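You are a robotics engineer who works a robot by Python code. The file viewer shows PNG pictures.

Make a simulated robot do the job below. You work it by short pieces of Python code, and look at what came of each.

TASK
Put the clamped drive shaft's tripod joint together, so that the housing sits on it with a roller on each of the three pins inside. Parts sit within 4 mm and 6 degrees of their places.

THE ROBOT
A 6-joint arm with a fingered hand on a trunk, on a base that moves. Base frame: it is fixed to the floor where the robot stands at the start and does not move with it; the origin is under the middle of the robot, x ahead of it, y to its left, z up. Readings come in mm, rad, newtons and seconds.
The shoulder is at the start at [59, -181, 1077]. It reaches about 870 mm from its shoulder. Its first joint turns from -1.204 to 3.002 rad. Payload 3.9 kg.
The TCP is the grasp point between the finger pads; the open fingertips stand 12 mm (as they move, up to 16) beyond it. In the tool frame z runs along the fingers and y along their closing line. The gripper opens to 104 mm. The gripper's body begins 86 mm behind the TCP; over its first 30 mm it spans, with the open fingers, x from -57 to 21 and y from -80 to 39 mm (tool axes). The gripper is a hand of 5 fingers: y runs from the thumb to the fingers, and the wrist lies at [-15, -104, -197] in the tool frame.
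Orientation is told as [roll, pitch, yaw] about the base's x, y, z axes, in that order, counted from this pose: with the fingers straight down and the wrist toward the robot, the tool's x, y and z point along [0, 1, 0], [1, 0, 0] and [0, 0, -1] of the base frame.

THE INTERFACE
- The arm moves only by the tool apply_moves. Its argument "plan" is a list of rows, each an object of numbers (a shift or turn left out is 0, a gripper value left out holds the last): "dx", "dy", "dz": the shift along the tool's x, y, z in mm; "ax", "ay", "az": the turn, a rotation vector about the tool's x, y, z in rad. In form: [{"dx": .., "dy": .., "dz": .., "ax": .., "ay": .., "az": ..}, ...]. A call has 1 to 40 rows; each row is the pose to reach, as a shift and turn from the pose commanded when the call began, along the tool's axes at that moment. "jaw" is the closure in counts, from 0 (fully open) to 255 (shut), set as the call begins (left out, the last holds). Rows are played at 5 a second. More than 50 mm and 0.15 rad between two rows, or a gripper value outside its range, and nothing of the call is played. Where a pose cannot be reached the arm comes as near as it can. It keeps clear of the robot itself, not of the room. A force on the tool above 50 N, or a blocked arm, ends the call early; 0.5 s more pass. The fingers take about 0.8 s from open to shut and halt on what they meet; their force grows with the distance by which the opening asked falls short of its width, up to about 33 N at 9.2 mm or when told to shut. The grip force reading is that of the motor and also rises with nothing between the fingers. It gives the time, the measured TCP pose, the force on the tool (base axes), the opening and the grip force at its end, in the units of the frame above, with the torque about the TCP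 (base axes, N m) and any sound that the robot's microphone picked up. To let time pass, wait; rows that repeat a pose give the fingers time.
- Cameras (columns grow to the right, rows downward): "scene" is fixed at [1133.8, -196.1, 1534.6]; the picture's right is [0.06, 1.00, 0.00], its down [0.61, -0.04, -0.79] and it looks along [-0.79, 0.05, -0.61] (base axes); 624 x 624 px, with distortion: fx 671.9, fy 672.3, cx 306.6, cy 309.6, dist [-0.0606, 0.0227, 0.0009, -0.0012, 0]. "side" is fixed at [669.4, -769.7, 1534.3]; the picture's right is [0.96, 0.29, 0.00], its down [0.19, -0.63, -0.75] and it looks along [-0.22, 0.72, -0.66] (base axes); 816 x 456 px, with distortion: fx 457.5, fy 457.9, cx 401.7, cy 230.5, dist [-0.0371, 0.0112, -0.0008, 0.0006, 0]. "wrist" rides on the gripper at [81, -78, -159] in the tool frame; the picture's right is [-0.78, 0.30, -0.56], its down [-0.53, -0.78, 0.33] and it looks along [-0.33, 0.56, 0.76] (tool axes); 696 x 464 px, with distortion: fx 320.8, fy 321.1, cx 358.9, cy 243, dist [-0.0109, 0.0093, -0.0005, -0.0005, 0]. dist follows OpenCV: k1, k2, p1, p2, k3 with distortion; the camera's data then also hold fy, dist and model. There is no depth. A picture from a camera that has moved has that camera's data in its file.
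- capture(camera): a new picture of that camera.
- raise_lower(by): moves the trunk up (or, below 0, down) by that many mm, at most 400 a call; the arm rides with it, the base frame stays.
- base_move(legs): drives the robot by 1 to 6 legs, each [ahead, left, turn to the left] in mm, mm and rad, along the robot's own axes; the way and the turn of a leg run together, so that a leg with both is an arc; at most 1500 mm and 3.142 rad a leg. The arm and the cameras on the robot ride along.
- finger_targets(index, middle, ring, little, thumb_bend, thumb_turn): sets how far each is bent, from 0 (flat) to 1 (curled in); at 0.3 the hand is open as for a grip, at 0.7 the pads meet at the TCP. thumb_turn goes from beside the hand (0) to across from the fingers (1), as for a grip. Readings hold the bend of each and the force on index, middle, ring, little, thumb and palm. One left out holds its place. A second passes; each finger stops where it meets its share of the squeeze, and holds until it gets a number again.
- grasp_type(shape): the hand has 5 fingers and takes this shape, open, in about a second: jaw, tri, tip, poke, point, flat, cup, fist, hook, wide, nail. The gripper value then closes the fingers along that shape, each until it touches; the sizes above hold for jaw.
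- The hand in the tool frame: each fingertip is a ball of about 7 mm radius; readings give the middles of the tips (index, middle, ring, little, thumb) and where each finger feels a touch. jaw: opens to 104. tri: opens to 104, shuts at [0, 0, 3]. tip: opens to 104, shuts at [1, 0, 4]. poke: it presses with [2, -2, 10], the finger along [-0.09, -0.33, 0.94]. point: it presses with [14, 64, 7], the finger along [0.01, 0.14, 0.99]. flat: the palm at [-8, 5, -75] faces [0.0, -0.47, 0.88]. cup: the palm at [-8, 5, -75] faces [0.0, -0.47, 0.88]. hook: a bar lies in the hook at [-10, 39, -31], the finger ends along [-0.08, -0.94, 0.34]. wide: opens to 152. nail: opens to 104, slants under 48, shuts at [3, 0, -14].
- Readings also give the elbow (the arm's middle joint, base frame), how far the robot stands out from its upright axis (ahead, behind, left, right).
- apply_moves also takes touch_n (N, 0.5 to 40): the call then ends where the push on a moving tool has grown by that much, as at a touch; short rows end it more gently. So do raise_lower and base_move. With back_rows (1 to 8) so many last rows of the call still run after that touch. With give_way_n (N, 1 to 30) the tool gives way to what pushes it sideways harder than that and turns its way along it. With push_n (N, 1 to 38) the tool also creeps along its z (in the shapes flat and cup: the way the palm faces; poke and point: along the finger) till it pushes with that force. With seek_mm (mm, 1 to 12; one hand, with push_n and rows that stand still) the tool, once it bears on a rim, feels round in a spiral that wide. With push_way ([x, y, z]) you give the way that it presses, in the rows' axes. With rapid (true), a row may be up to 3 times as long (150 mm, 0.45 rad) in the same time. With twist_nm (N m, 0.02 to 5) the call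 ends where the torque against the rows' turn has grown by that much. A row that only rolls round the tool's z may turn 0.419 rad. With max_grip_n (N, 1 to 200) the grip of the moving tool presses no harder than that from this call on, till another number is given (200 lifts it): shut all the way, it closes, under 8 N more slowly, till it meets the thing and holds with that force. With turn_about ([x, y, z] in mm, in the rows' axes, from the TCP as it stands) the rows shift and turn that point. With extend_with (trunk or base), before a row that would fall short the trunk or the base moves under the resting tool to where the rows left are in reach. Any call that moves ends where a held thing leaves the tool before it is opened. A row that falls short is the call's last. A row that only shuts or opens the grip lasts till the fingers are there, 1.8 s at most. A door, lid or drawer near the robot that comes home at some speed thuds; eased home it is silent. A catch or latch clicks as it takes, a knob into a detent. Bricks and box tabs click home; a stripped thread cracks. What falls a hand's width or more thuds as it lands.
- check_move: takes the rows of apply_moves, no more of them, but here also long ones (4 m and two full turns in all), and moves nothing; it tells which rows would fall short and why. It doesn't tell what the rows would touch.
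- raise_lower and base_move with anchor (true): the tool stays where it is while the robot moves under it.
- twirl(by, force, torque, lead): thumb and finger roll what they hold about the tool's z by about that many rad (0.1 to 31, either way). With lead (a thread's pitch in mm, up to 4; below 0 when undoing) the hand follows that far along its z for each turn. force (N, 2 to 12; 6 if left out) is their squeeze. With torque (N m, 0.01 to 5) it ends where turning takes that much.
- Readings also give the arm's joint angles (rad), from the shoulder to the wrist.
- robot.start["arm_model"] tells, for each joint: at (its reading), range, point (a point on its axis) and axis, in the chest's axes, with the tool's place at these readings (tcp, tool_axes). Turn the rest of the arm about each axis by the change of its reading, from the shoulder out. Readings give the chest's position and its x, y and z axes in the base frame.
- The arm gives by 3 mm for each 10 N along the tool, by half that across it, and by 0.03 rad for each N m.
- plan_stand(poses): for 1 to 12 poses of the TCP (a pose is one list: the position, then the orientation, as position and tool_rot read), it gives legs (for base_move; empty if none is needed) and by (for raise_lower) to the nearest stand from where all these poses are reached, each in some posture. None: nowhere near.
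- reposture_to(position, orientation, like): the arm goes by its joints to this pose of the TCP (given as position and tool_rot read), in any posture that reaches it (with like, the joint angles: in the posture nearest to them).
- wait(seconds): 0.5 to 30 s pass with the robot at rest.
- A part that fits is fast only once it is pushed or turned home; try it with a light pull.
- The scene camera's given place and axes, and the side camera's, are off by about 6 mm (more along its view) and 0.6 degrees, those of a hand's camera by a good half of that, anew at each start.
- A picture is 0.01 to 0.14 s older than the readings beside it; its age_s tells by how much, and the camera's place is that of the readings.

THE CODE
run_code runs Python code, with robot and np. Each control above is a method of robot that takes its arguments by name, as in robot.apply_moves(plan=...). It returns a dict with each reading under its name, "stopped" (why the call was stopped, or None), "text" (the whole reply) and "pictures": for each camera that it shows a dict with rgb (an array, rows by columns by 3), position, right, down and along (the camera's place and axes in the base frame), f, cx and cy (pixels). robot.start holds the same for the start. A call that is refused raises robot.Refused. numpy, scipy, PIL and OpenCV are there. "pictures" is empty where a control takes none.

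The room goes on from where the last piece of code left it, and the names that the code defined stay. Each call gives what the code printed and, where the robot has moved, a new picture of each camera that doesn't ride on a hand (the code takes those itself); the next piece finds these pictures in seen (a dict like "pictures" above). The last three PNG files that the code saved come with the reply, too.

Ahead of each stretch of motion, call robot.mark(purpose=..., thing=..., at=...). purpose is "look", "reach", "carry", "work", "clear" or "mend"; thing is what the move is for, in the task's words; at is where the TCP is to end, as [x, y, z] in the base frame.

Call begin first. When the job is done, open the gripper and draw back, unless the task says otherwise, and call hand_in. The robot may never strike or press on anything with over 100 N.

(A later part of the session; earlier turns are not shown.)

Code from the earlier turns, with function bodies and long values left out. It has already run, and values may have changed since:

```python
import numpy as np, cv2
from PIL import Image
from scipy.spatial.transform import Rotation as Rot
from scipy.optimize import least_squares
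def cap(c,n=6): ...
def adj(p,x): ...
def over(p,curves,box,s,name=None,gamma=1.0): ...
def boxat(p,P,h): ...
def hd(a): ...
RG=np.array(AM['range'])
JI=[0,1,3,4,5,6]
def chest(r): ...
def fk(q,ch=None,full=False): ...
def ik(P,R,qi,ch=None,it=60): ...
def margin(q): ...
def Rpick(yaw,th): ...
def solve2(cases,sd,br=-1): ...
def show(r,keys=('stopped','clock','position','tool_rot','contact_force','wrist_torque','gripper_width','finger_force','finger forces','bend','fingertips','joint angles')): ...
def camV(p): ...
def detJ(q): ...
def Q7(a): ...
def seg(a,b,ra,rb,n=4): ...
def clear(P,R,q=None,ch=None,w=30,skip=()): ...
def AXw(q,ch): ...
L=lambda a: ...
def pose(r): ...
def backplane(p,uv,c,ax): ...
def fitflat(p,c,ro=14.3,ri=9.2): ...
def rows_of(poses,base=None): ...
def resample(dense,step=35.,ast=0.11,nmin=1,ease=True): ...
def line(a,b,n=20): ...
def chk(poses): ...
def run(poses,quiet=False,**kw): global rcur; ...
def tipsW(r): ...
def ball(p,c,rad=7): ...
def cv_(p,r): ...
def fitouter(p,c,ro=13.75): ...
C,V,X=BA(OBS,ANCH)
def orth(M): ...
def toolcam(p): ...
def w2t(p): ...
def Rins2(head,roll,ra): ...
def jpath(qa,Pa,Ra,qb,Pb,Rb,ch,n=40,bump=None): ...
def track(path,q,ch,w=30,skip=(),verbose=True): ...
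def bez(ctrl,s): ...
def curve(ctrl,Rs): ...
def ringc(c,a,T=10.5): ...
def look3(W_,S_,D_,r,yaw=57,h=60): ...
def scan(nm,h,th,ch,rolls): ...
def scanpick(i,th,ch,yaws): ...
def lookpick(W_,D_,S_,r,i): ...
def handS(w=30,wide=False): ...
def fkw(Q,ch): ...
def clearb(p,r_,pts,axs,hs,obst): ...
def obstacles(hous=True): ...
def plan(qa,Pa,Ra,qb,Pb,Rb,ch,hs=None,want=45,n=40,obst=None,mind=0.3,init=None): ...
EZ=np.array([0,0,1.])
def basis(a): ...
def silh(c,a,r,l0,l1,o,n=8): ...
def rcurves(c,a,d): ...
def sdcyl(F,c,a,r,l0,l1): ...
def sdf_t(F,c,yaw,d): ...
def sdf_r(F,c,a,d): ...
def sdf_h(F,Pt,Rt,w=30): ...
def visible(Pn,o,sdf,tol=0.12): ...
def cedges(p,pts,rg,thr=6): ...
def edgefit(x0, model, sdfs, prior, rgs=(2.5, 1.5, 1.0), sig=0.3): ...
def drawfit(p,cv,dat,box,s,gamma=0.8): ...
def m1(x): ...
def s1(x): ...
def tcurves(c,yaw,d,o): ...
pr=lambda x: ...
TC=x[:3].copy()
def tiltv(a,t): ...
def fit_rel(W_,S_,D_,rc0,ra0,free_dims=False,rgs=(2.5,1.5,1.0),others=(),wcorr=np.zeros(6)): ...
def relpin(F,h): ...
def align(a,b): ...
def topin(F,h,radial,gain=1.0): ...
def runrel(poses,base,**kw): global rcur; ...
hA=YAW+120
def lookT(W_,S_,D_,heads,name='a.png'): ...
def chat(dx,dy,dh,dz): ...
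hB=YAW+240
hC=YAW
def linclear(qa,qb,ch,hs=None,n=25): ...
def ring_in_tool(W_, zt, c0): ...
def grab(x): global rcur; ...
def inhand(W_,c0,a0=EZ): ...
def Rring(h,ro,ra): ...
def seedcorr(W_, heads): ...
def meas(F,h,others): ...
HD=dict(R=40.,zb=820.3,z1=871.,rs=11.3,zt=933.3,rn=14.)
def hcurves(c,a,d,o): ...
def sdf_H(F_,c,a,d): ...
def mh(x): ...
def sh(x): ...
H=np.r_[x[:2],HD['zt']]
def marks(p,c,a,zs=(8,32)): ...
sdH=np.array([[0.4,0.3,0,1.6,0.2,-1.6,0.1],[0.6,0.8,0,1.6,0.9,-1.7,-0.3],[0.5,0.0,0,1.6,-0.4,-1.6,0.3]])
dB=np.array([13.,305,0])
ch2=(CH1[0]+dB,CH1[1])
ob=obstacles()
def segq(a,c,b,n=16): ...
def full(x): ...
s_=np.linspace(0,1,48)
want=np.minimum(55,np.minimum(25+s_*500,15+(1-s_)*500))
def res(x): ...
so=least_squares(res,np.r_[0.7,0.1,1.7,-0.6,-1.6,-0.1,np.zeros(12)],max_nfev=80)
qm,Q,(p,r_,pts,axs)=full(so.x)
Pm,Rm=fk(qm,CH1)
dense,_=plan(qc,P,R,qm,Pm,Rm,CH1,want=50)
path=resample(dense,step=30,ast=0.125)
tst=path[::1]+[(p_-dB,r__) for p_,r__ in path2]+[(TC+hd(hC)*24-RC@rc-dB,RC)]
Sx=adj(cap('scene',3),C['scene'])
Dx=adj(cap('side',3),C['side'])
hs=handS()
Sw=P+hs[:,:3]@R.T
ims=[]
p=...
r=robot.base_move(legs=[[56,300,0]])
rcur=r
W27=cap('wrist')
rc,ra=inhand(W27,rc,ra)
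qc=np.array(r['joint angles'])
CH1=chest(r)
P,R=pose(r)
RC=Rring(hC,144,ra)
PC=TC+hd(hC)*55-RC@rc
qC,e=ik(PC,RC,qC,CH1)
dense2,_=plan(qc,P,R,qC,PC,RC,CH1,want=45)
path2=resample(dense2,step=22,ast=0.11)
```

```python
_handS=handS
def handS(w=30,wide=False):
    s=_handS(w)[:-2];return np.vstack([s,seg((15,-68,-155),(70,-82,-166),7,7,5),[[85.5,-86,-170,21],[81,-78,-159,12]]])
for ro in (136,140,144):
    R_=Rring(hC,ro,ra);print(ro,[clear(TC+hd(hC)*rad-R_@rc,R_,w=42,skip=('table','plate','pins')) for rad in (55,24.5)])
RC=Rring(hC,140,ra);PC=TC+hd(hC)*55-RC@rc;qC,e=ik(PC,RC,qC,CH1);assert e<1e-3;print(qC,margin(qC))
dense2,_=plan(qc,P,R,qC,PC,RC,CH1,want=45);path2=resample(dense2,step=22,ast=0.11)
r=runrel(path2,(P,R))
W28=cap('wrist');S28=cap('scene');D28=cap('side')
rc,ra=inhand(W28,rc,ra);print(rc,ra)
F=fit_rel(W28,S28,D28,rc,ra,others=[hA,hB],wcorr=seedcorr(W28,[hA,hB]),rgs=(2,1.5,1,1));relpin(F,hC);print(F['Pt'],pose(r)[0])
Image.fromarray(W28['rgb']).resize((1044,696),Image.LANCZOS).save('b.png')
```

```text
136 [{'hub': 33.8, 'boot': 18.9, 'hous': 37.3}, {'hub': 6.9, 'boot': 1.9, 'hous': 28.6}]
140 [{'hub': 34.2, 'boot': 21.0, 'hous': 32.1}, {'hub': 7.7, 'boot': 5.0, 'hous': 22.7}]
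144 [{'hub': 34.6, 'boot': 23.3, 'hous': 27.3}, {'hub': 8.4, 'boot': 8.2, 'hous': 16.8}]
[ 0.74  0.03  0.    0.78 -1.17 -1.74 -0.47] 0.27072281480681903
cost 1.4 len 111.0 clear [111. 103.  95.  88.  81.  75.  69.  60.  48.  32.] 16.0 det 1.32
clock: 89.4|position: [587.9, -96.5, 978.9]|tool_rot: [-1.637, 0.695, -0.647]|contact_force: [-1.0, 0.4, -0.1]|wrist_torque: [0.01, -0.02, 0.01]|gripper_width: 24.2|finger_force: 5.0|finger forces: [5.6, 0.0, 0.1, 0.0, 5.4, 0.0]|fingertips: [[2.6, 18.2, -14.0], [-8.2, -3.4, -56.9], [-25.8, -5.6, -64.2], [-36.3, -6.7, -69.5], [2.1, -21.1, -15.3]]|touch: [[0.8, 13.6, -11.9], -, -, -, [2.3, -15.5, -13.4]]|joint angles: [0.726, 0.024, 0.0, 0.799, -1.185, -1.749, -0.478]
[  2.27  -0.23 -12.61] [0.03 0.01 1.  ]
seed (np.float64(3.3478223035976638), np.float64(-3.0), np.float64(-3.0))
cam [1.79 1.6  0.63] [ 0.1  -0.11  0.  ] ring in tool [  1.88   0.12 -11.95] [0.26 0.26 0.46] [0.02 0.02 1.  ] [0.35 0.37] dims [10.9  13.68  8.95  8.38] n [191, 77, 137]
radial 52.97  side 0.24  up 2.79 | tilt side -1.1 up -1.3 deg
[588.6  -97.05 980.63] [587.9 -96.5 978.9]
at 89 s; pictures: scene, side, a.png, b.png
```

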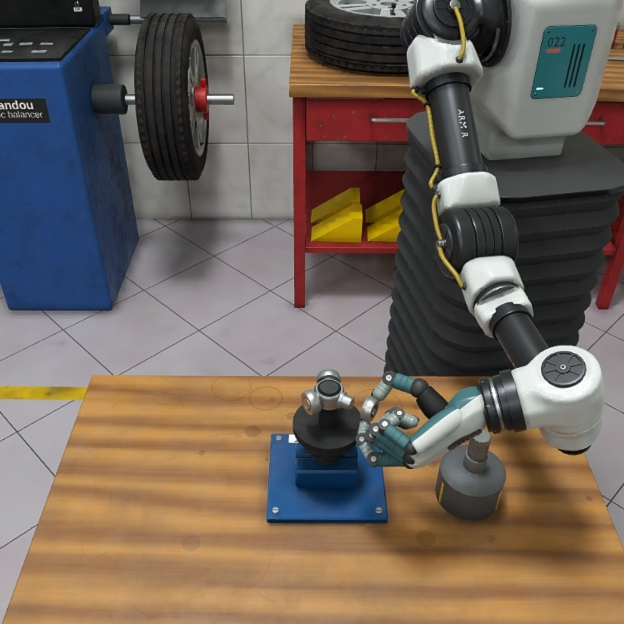

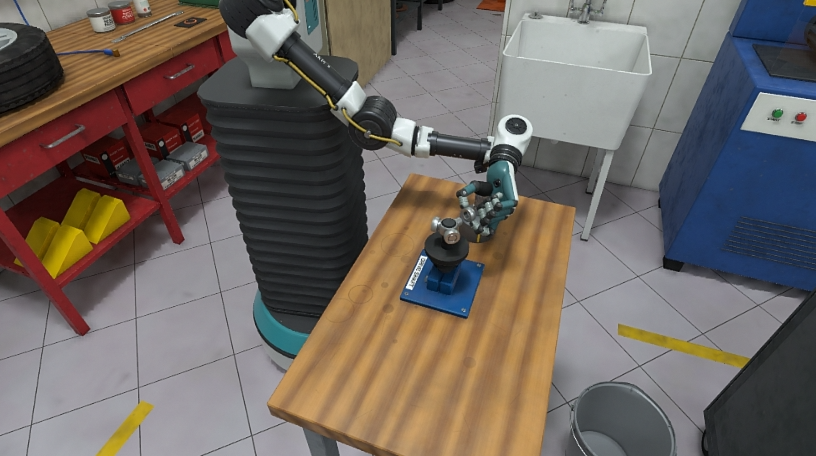

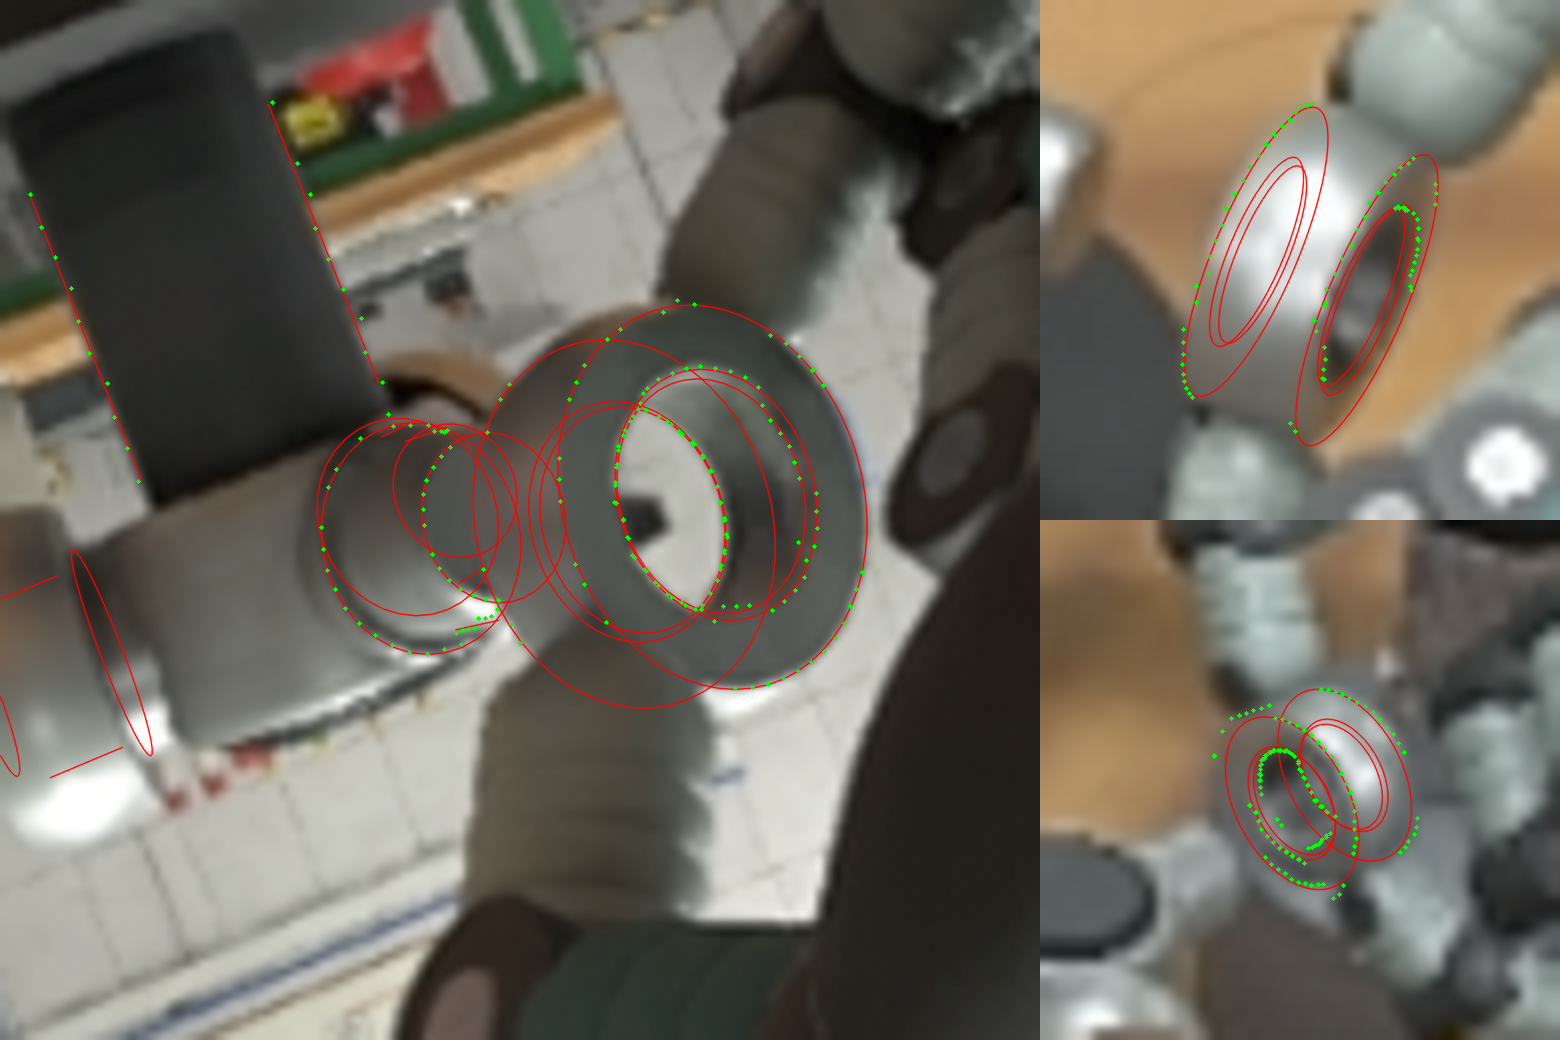

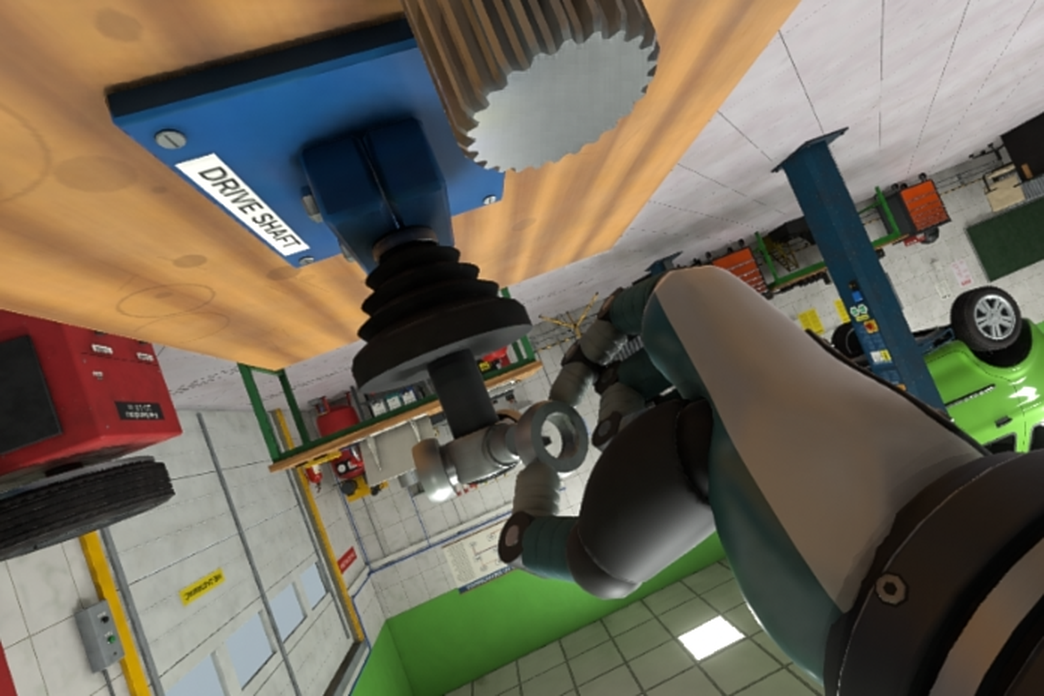

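```python
base=(F['Pt'],F['Rt']);tg=topin(F,hC,38.8);print(clear(*topin(F,hC,24.5),w=42))
path=resample(line(base,tg),step=6,ast=0.05)
r=runrel(path,base)
F=meas(F,hC,[hA,hB])
```

```text
{'table': 104.2, 'hub': 7.9, 'pins': -5.1, 'boot': 5.5, 'plate': 90.2, 'hous': 26.7}
clock: 90.5|position: [582.0, -109.6, 973.3]|tool_rot: [-1.601, 0.696, -0.601]|contact_force: [0.5, 0.3, 0.2]|wrist_torque: [-0.01, -0.02, 0.0]|gripper_width: 24.2|finger_force: 4.5|finger forces: [5.7, 0.0, 0.0, 0.0, 5.4, 0.0]|fingertips: [[2.6, 18.2, -14.0], [-8.2, -3.4, -56.9], [-25.8, -5.6, -64.2], [-36.3, -6.7, -69.5], [2.1, -21.1, -15.3]]|touch: [[0.8, 14.6, -12.3], -, -, -, [2.8, -14.8, -13.5]]|joint angles: [0.675, 0.044, 0.0, 0.89, -1.155, -1.726, -0.511]
cam [ 1.35  1.74 -0.18] [ 0.13 -0.07 -0.  ] ring in tool [  2.2   -0.15 -12.5 ] [0.24 0.24 0.43] [0.03 0.01 1.  ] [0.38 0.4 ] dims [10.9  13.68  8.95  8.38] n [168, 75, 80]
radial 40.26  side -1.12  up -2.02 | tilt side -0.1 up 0.2 deg
[ 582.96 -109.26  975.55] [ 582.  -109.6  973.3]
at 91 s; pictures: scene, side, a.png
```

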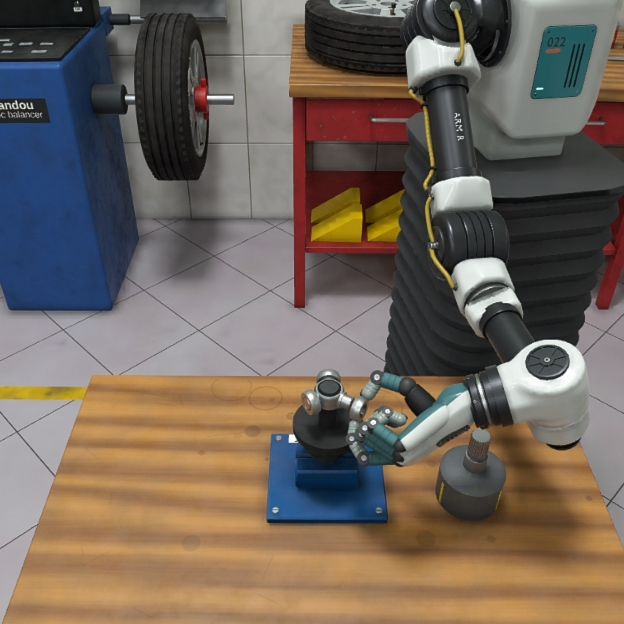

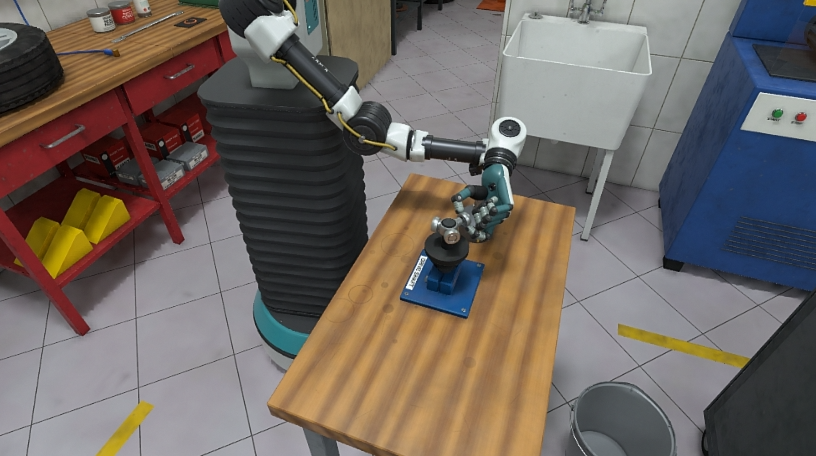

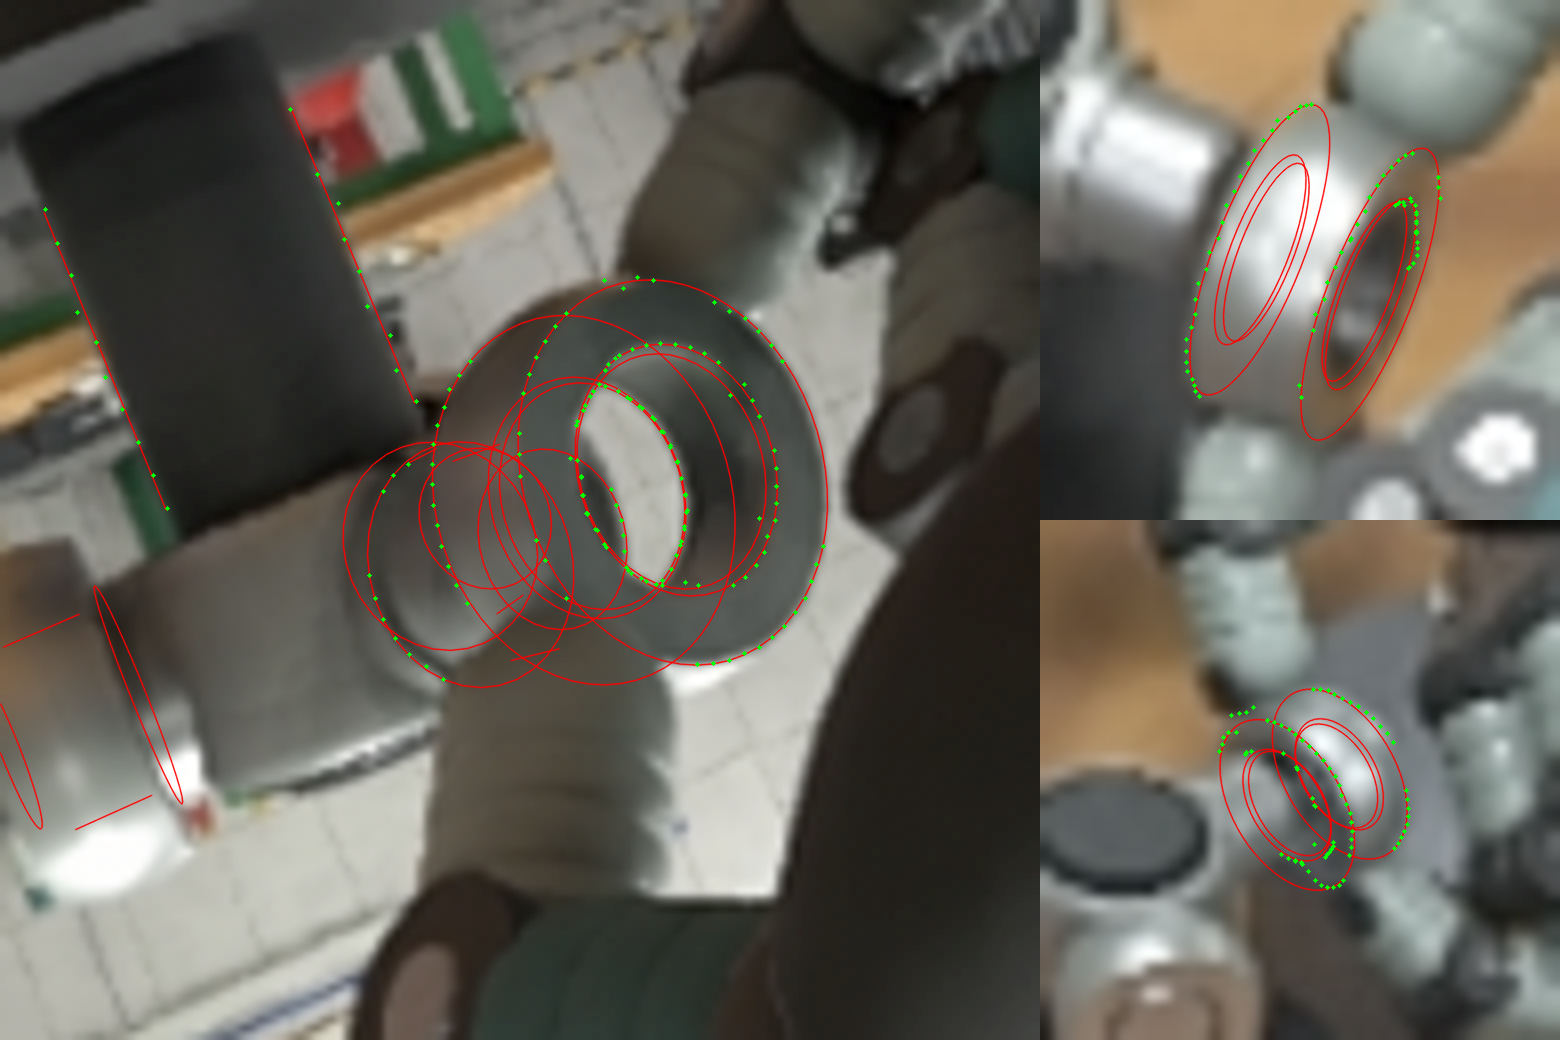

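```python
base=(F['Pt'],F['Rt']);tg=topin(F,hC,37.8,0)
r=runrel([(base[0]*0.4+tg[0]*0.6,tg[1]),tg,tg],base)
F=meas(F,hC,[hA,hB])
```

```text
clock: 91.3|position: [579.9, -111.1, 977.4]|tool_rot: [-1.601, 0.696, -0.601]|contact_force: [-0.5, 0.3, -0.6]|wrist_torque: [0.0, 0.01, -0.01]|gripper_width: 23.7|finger_force: 4.7|finger forces: [4.9, 0.0, 0.1, 0.0, 4.5, 0.0]|fingertips: [[2.2, 19.6, -14.2], [-8.2, -3.4, -56.9], [-25.8, -5.6, -64.2], [-36.3, -6.7, -69.5], [2.1, -21.1, -15.3]]|touch: [[1.5, 14.1, -12.7], -, -, -, [3.0, -14.8, -13.5]]|joint angles: [0.667, 0.047, 0.0, 0.913, -1.154, -1.73, -0.525]
cam [ 1.41  2.03 -0.73] [ 0.15 -0.08  0.03] ring in tool [  1.87   0.17 -12.36] [0.26 0.25 0.45] [ 0.02 -0.01  1.  ] [0.36 0.38] dims [10.9  13.68  8.95  8.38] n [170, 80, 94]
radial 37.33  side -0.98  up 0.74 | tilt side -0.7 up -1.0 deg
[ 580.9  -111.25  978.27] [ 579.9 -111.1  977.4]
at 91 s; pictures: scene, side, a.png
```

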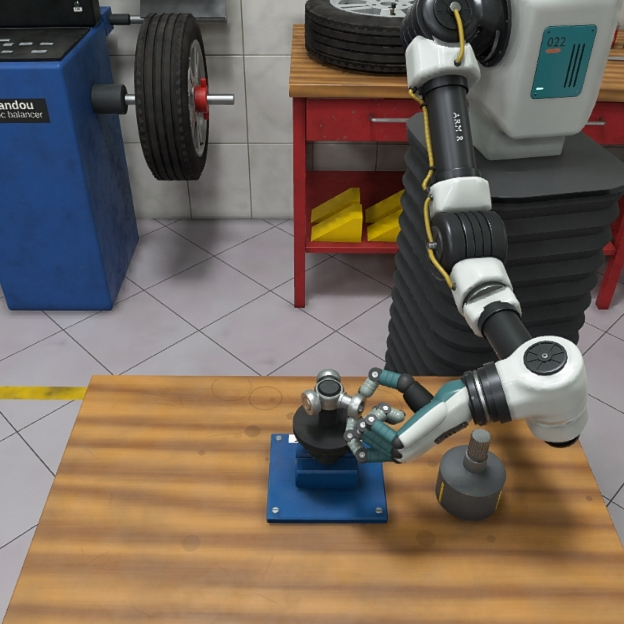

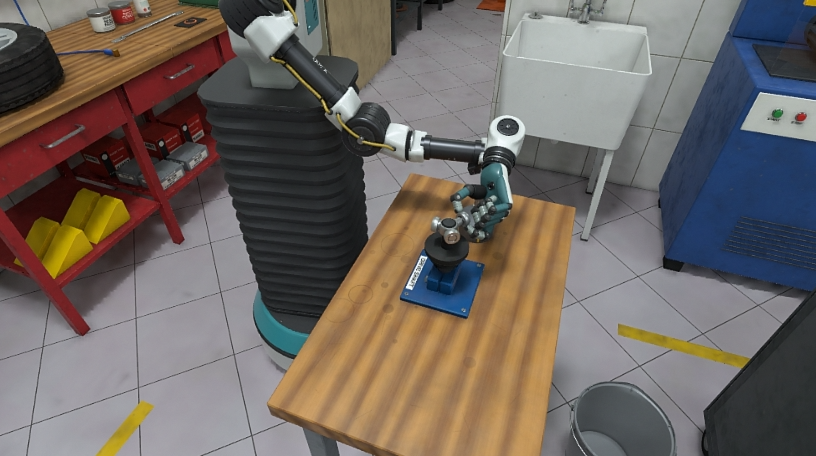

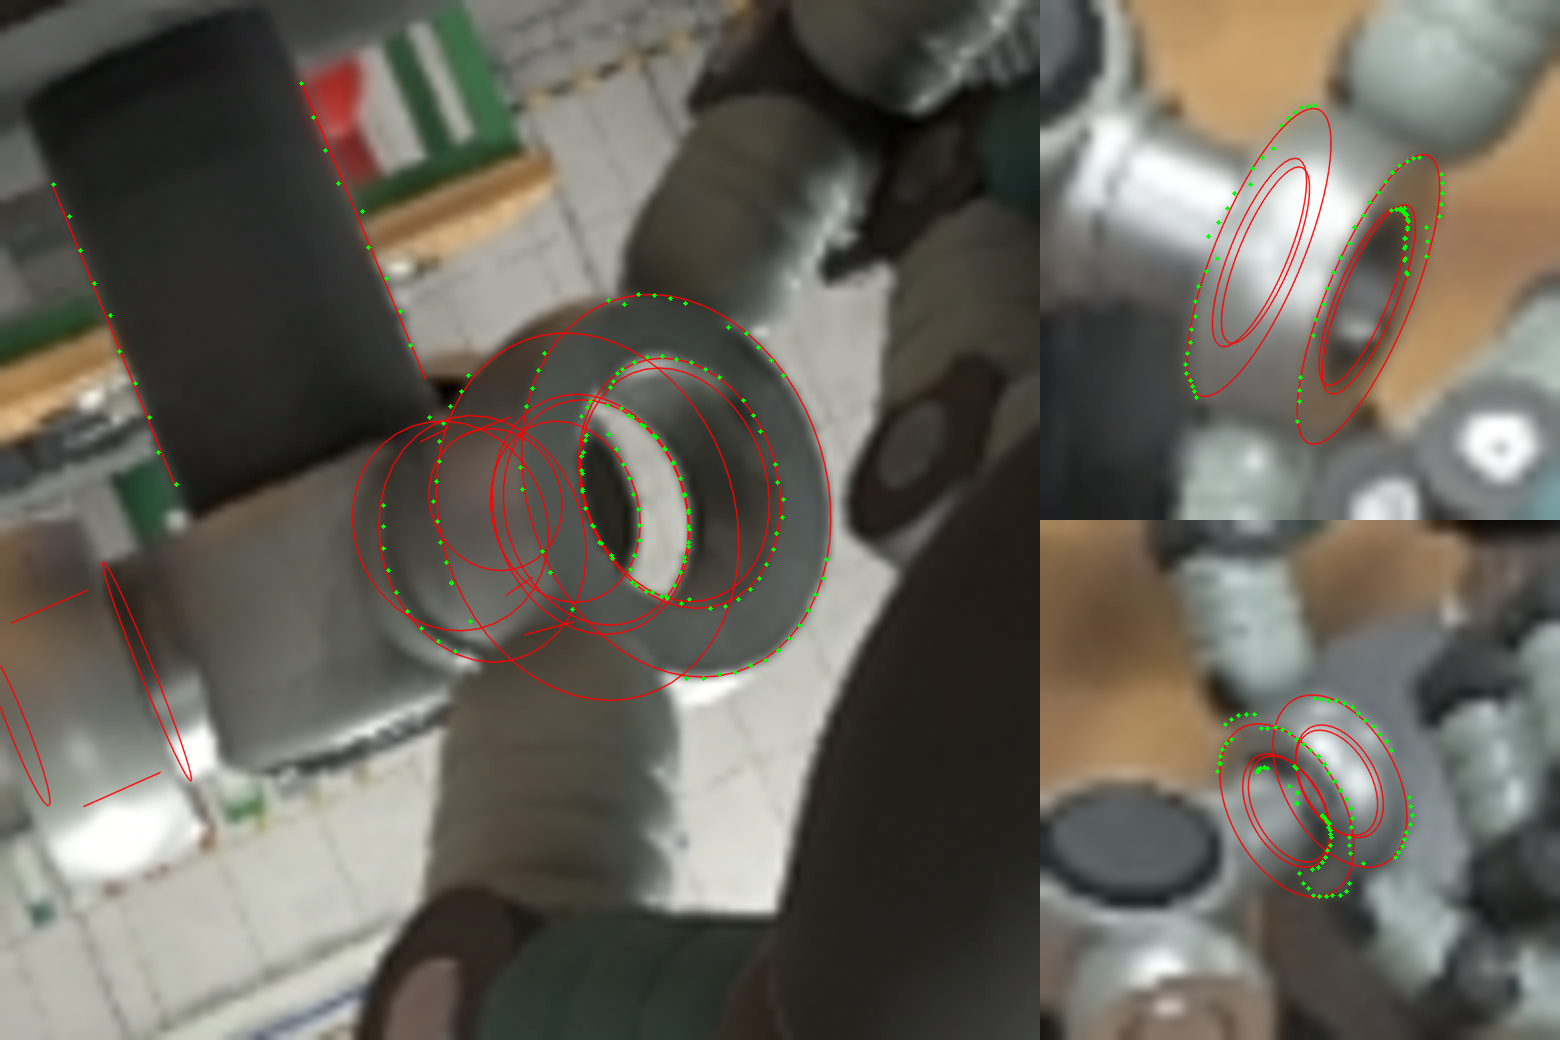

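```python
base=(F['Pt'],F['Rt'])
path=[(lambda t:(t[0]+[0,0,0.25],t[1]))(topin(F,hC,x_,0.5)) for x_ in (37,36,34.8,33.5,32,30.4,28.8,27.2,25.8,24.8,24.2,24.2,24.2)]
r=runrel(path,base,touch_n=3.5)
F=meas(F,hC,[hA,hB])
```

```text
clock: 94.6|position: [572.0, -120.6, 975.1]|tool_rot: [-1.601, 0.696, -0.601]|contact_force: [1.6, 0.9, -0.1]|mean force: [0.97, 0.97, -0.33]|wrist_torque: [0.01, 0.01, -0.01]|gripper_width: 23.8|finger_force: 5.3|finger forces: [5.7, 0.1, 0.0, 0.0, 5.2, 0.2]|fingertips: [[2.2, 19.6, -14.2], [-8.2, -3.4, -56.9], [-25.8, -5.6, -64.2], [-36.3, -6.7, -69.5], [2.4, -19.7, -14.9]]|touch: [[2.1, 14.6, -13.2], -, -, -, [1.4, -14.7, -12.3]]|joint angles: [0.632, 0.066, 0.0, 0.97, -1.141, -1.73, -0.55]
cam [1.06 1.34 0.06] [ 0.09 -0.09  0.02] ring in tool [  1.63   0.2  -12.57] [0.27 0.25 0.44] [ 0.02 -0.    1.  ] [0.49 0.56] dims [10.9  13.68  8.95  8.38] n [166, 64, 61]
radial 24.70  side 0.28  up 0.21 | tilt side -0.5 up -0.6 deg
[ 572.64 -121.17  977.59] [ 572.  -120.6  975.1]
at 95 s; pictures: scene, side, a.png
```

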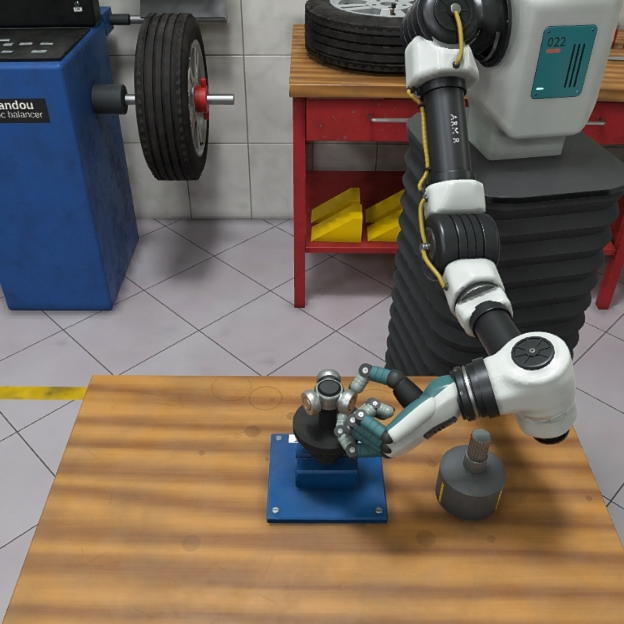

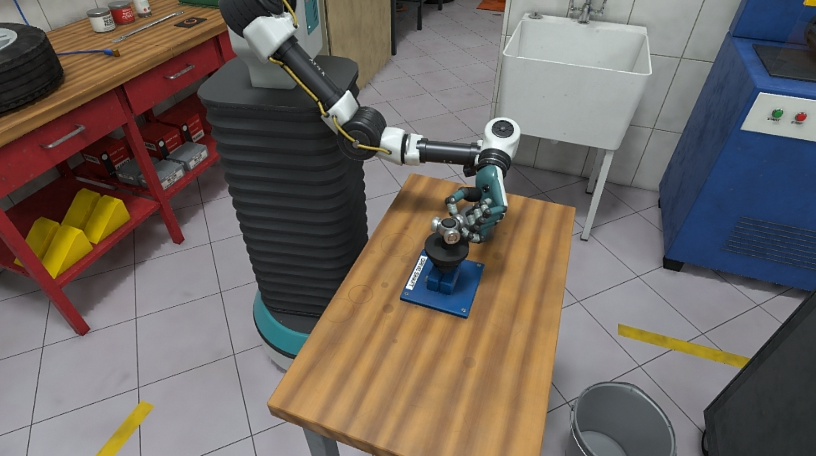

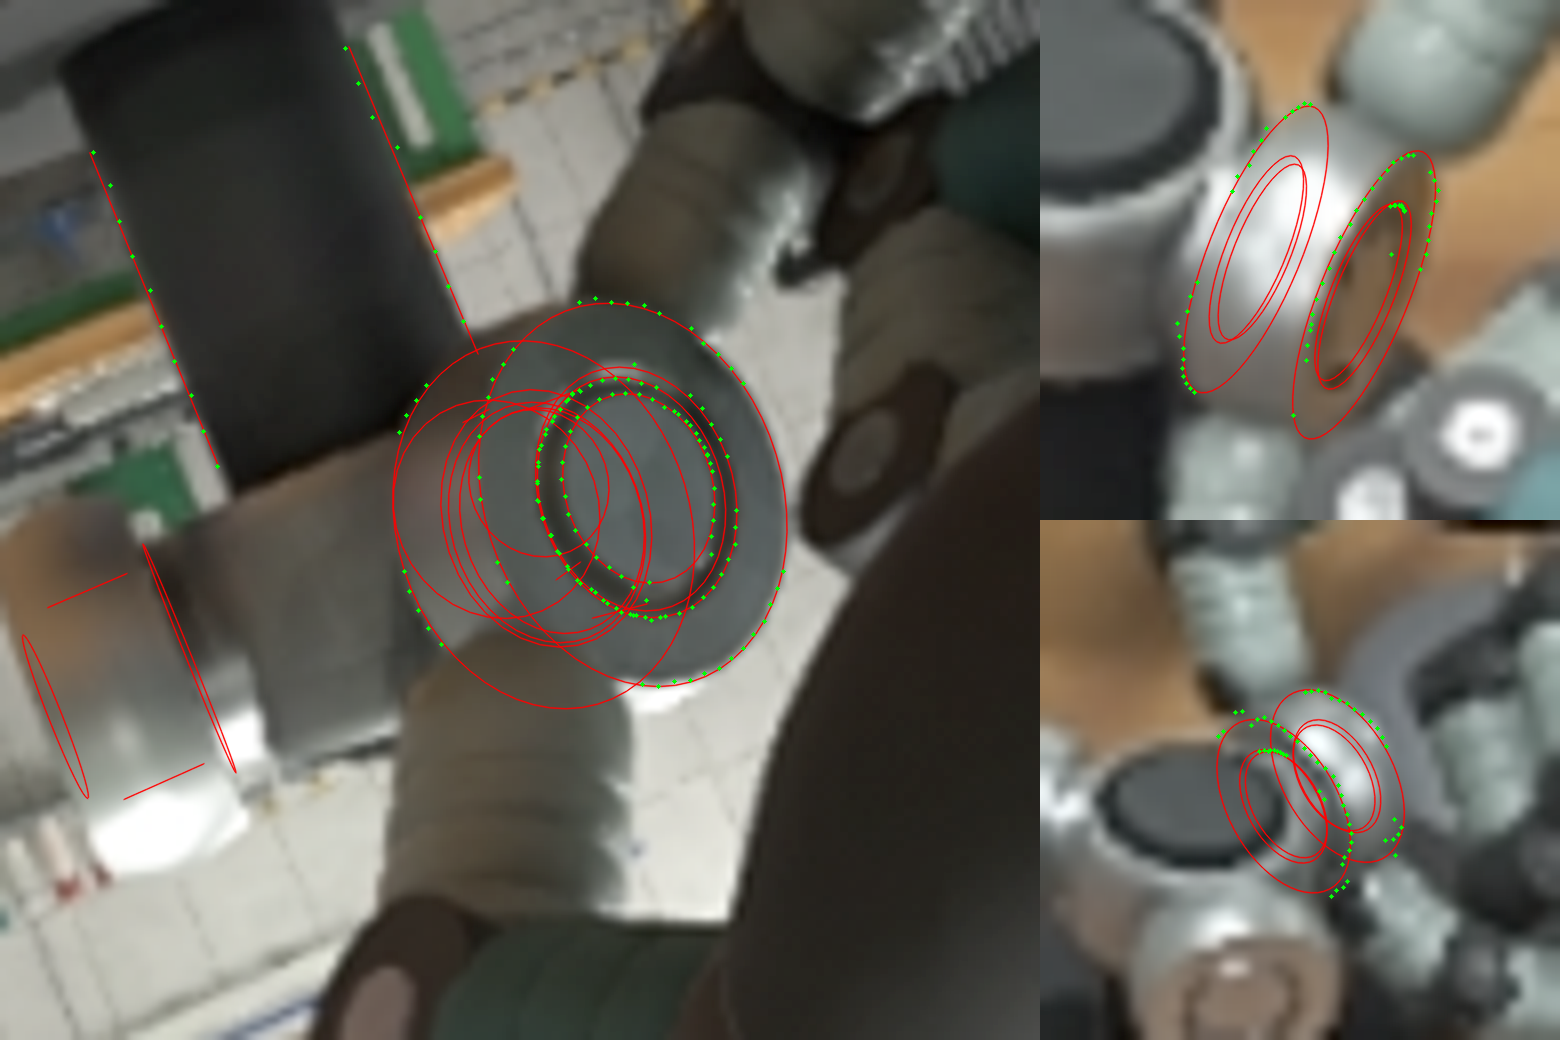

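```python
robot.mark(purpose='clear',thing='third roller',at=L(pose(rcur)[0]+hd(hC)*30))
base=(F['Pt'],F['Rt'])
r=runrel([base]*2,base,jaw=158)
P,R=pose(r);qc=np.array(r['joint angles']);CH1=chest(r)
back=[(P+hd(hC)*d+[0,0,0.5],R) for d in (3,10,19,28)]
qb,e=ik(back[-1][0]+fk(qc,CH1)[0]-P,R,qc,CH1);assert e<1e-3
ch3=(CH1[0]+[-14,-2,63],CH1[1])
for y in (-10,5,20,35,50):
    o=[]
    for Pq,dyaw,ch in ((np.r_[H[:2],975],0,CH1),(np.r_[H[:2],912],0,CH1),(np.r_[H[:2],1030],3,ch3),(np.r_[TC[:2],1100],10.4,ch3),(np.r_[TC[:2],1030],10.4,ch3),(np.r_[TC[:2],1100],10.4,CH1)):
        Qh,m=solve2([(Pq,Rpick(y+dyaw,0),ch)],sdH);o.append((round(float(m[0]),2),round(float(detJ(Qh[0])),2)))
    print(y,o,Qh[0][JI])
lookT(cap('wrist'),cap('scene',3),cap('side',3),[hA,hB,hC],'b.png')
```

```text
clock: 96.1|position: [571.7, -122.0, 976.4]|tool_rot: [-1.601, 0.696, -0.601]|contact_force: [-0.5, 0.3, -0.3]|mean force: [0.56, 0.6, -0.05]|wrist_torque: [0.01, 0.02, 0.02]|gripper_width: 40.1|finger_force: 0.1|finger forces: [0.0, 0.0, 0.0, 0.1, 0.0, 0.0]|fingertips: [[2.5, 26.2, -13.3], [-7.6, -3.1, -47.4], [-25.3, -7.6, -56.2], [-36.6, -8.0, -61.5], [1.1, -28.1, -15.1]]|joint angles: [0.63, 0.066, 0.0, 0.974, -1.14, -1.731, -0.552]
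-10 [(0.3, -0.9), (0.45, -1.01), (0.35, -0.97), (0.49, -0.15), (0.56, -0.35), (-1.0, -0.12)] [ 0.22  1.29  2.09  1.08 -1.36  0.62]
5 [(0.31, -0.82), (0.5, -0.94), (0.35, -0.9), (0.55, -0.09), (0.61, -0.31), (-1.0, 0.1)] [-0.01  1.69  2.03  1.44 -0.89  0.39]
20 [(0.33, -0.79), (0.5, -0.92), (0.36, -0.88), (0.64, -0.23), (0.7, -0.38), (-1.0, 0.04)] [ 0.04  1.66  1.92  1.69 -0.92 -0.06]
35 [(0.34, -0.8), (0.49, -0.93), (0.36, -0.9), (0.66, -0.44), (0.74, -0.54), (0.66, -0.28)] [ 0.34  1.33  1.8   1.66 -1.34 -0.4 ]
50 [(0.32, -0.86), (0.44, -0.98), (0.31, -0.96), (0.41, -0.64), (0.51, -0.72), (0.36, -0.53)] [ 0.54  1.14  1.66  1.65 -1.65 -0.67]
at 96 s; pictures: scene, side, b.png
```

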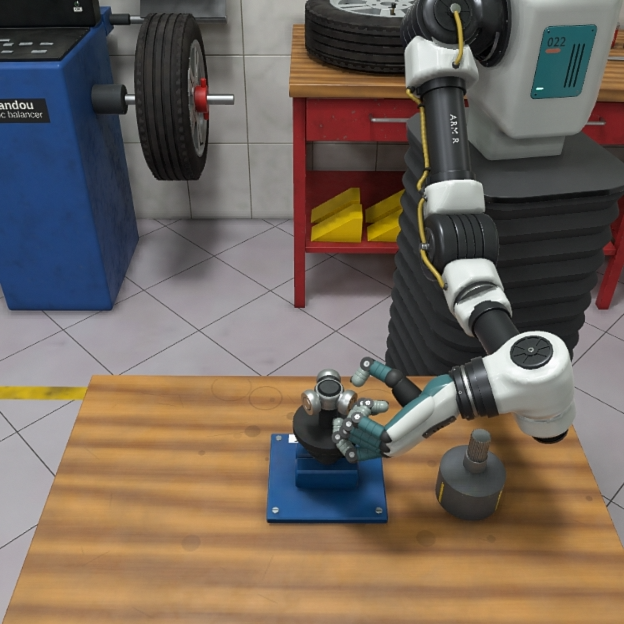

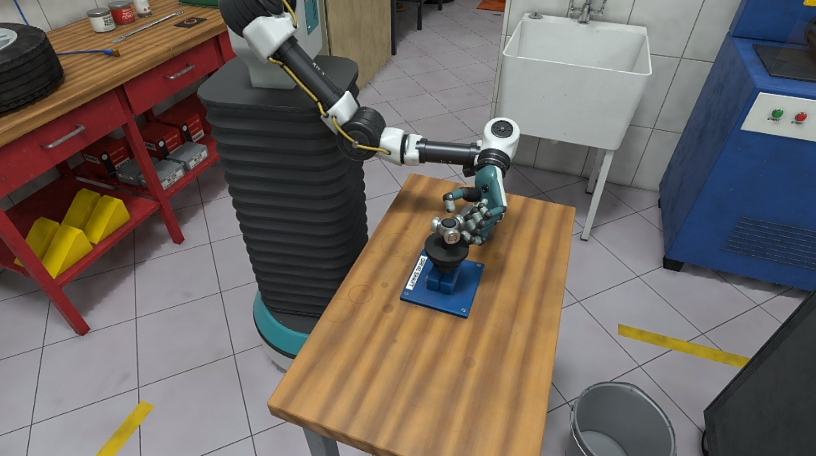

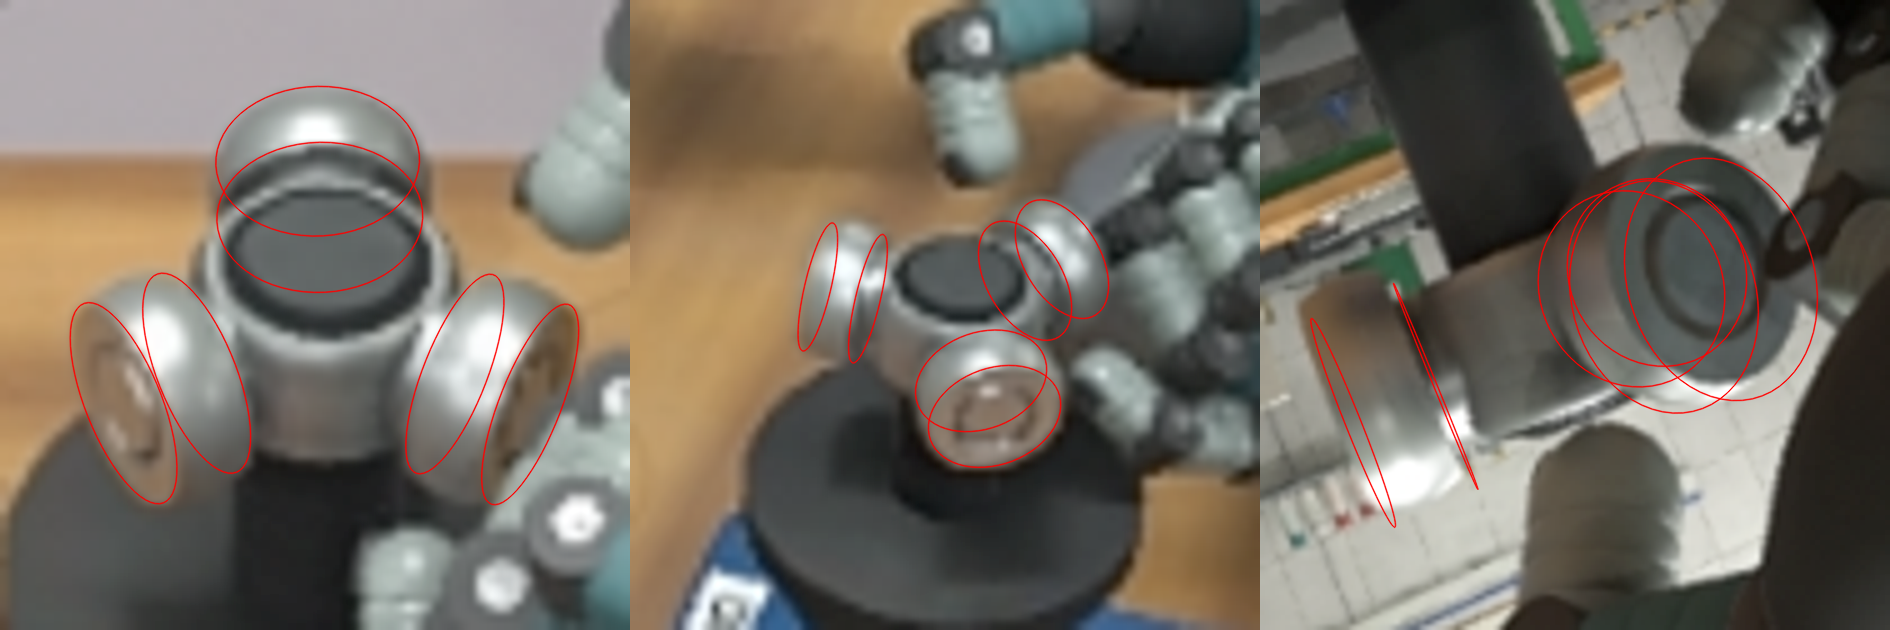

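```python
HY=38
Rh=Rpick(HY,0);Ph=np.r_[H[:2],972]
qh,m=solve2([(Ph,Rh,CH1)],sdH);qh=qh[0];print(qh,m)
dense,Q=plan(qb,back[-1][0],R,qh,Ph,Rh,CH1,hs=handS(42),want=40);path=back+resample(dense,step=30,ast=0.125)
print(len(path),[tuple(p.round().astype(int).tolist()) for p,_ in path[::2]])
assert m[0]>0.2
r=runrel(path[:4],(P,R))
robot.mark(purpose='reach',thing='housing',at=[float(H[0]),float(H[1]),915.0])
r=runrel(path[4:],path[3])
r=robot.grasp_type(shape='tri');rcur=r;show(r)
W29=cap('wrist');S29=cap('scene');D29=cap('side');W29['cache']={}
w=camV(W29);over(w,list(hcurves(np.r_[H[:2],HD['zb']],EZ,HD,w['position']).values())+cv_(w,r),(200,130,520,450),3,'a.png',gamma=0.8)
```

```text
[ 0.41  0.4   0.    1.92  0.7  -1.66 -0.26] [0.35]
cost 4.8 len 155.0 clear [15. 35. 46. 55. 57. 55. 48. 42. 40. 42.] 46.0 det 0.81
19 [(573, -119, 977), (582, -106, 977), (590, -91, 976), (598, -70, 971), (605, -54, 966), (611, -38, 962), (616, -20, 962), (617, 2, 964), (610, 29, 969), (602, 49, 972)]
clock: 97.4|position: [586.2, -99.3, 977.9]|tool_rot: [-1.601, 0.696, -0.601]|contact_force: [0.5, 0.0, -0.1]|wrist_torque: [0.02, -0.02, 0.01]|gripper_width: 40.1|finger_force: 0.1|finger forces: [0.0, 0.1, 0.1, 0.0, 0.0, 0.0]|fingertips: [[2.5, 26.2, -13.3], [-7.6, -3.1, -47.4], [-25.3, -7.6, -56.2], [-36.6, -8.0, -61.5], [1.1, -28.1, -15.1]]|joint angles: [0.695, 0.026, 0.0, 0.866, -1.168, -1.733, -0.503]
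clock: 100.9|position: [600.3, 50.7, 971.5]|tool_rot: [-0.003, -0.003, 0.668]|contact_force: [-0.2, -0.6, -0.5]|wrist_torque: [-0.03, 0.01, -0.02]|gripper_width: 40.1|finger_force: 0.0|finger forces: [0.1, 0.0, 0.0, 0.0, 0.0, 0.0]|fingertips: [[2.5, 26.2, -13.3], [-7.6, -3.1, -47.4], [-25.3, -7.6, -56.2], [-36.6, -8.0, -61.5], [1.1, -28.1, -15.1]]|joint angles: [0.407, 0.384, 0.0, 1.936, 0.684, -1.67, -0.265]
stopped None | clock 101.8 | position [599.7, 50.0, 972.1] | tool_rot [-0.003, -0.003, 0.668] | contact_force [0.3, 0.3, -0.2] | wrist_torque [-0.01, -0.02, 0.01] | gripper_width 96.3 | finger_force 0.2 | finger forces [0.0, 0.0, 0.0, 0.1, 0.1, 0.0] | bend [0.33, 0.33, 0.95, 0.96, 0.34, 0.98] | fingertips [[7.3, 53.6, 3.8], [-7.9, 55.2, 4.1], [-25.3, -7.6, -56.2], [-36.6, -8.0, -61.5], [1.8, -58.6, 1.7]] | joint angles [0.407, 0.387, 0.0, 1.936, 0.688, -1.669, -0.264] |
at 102 s; pictures: scene, side, a.png
```

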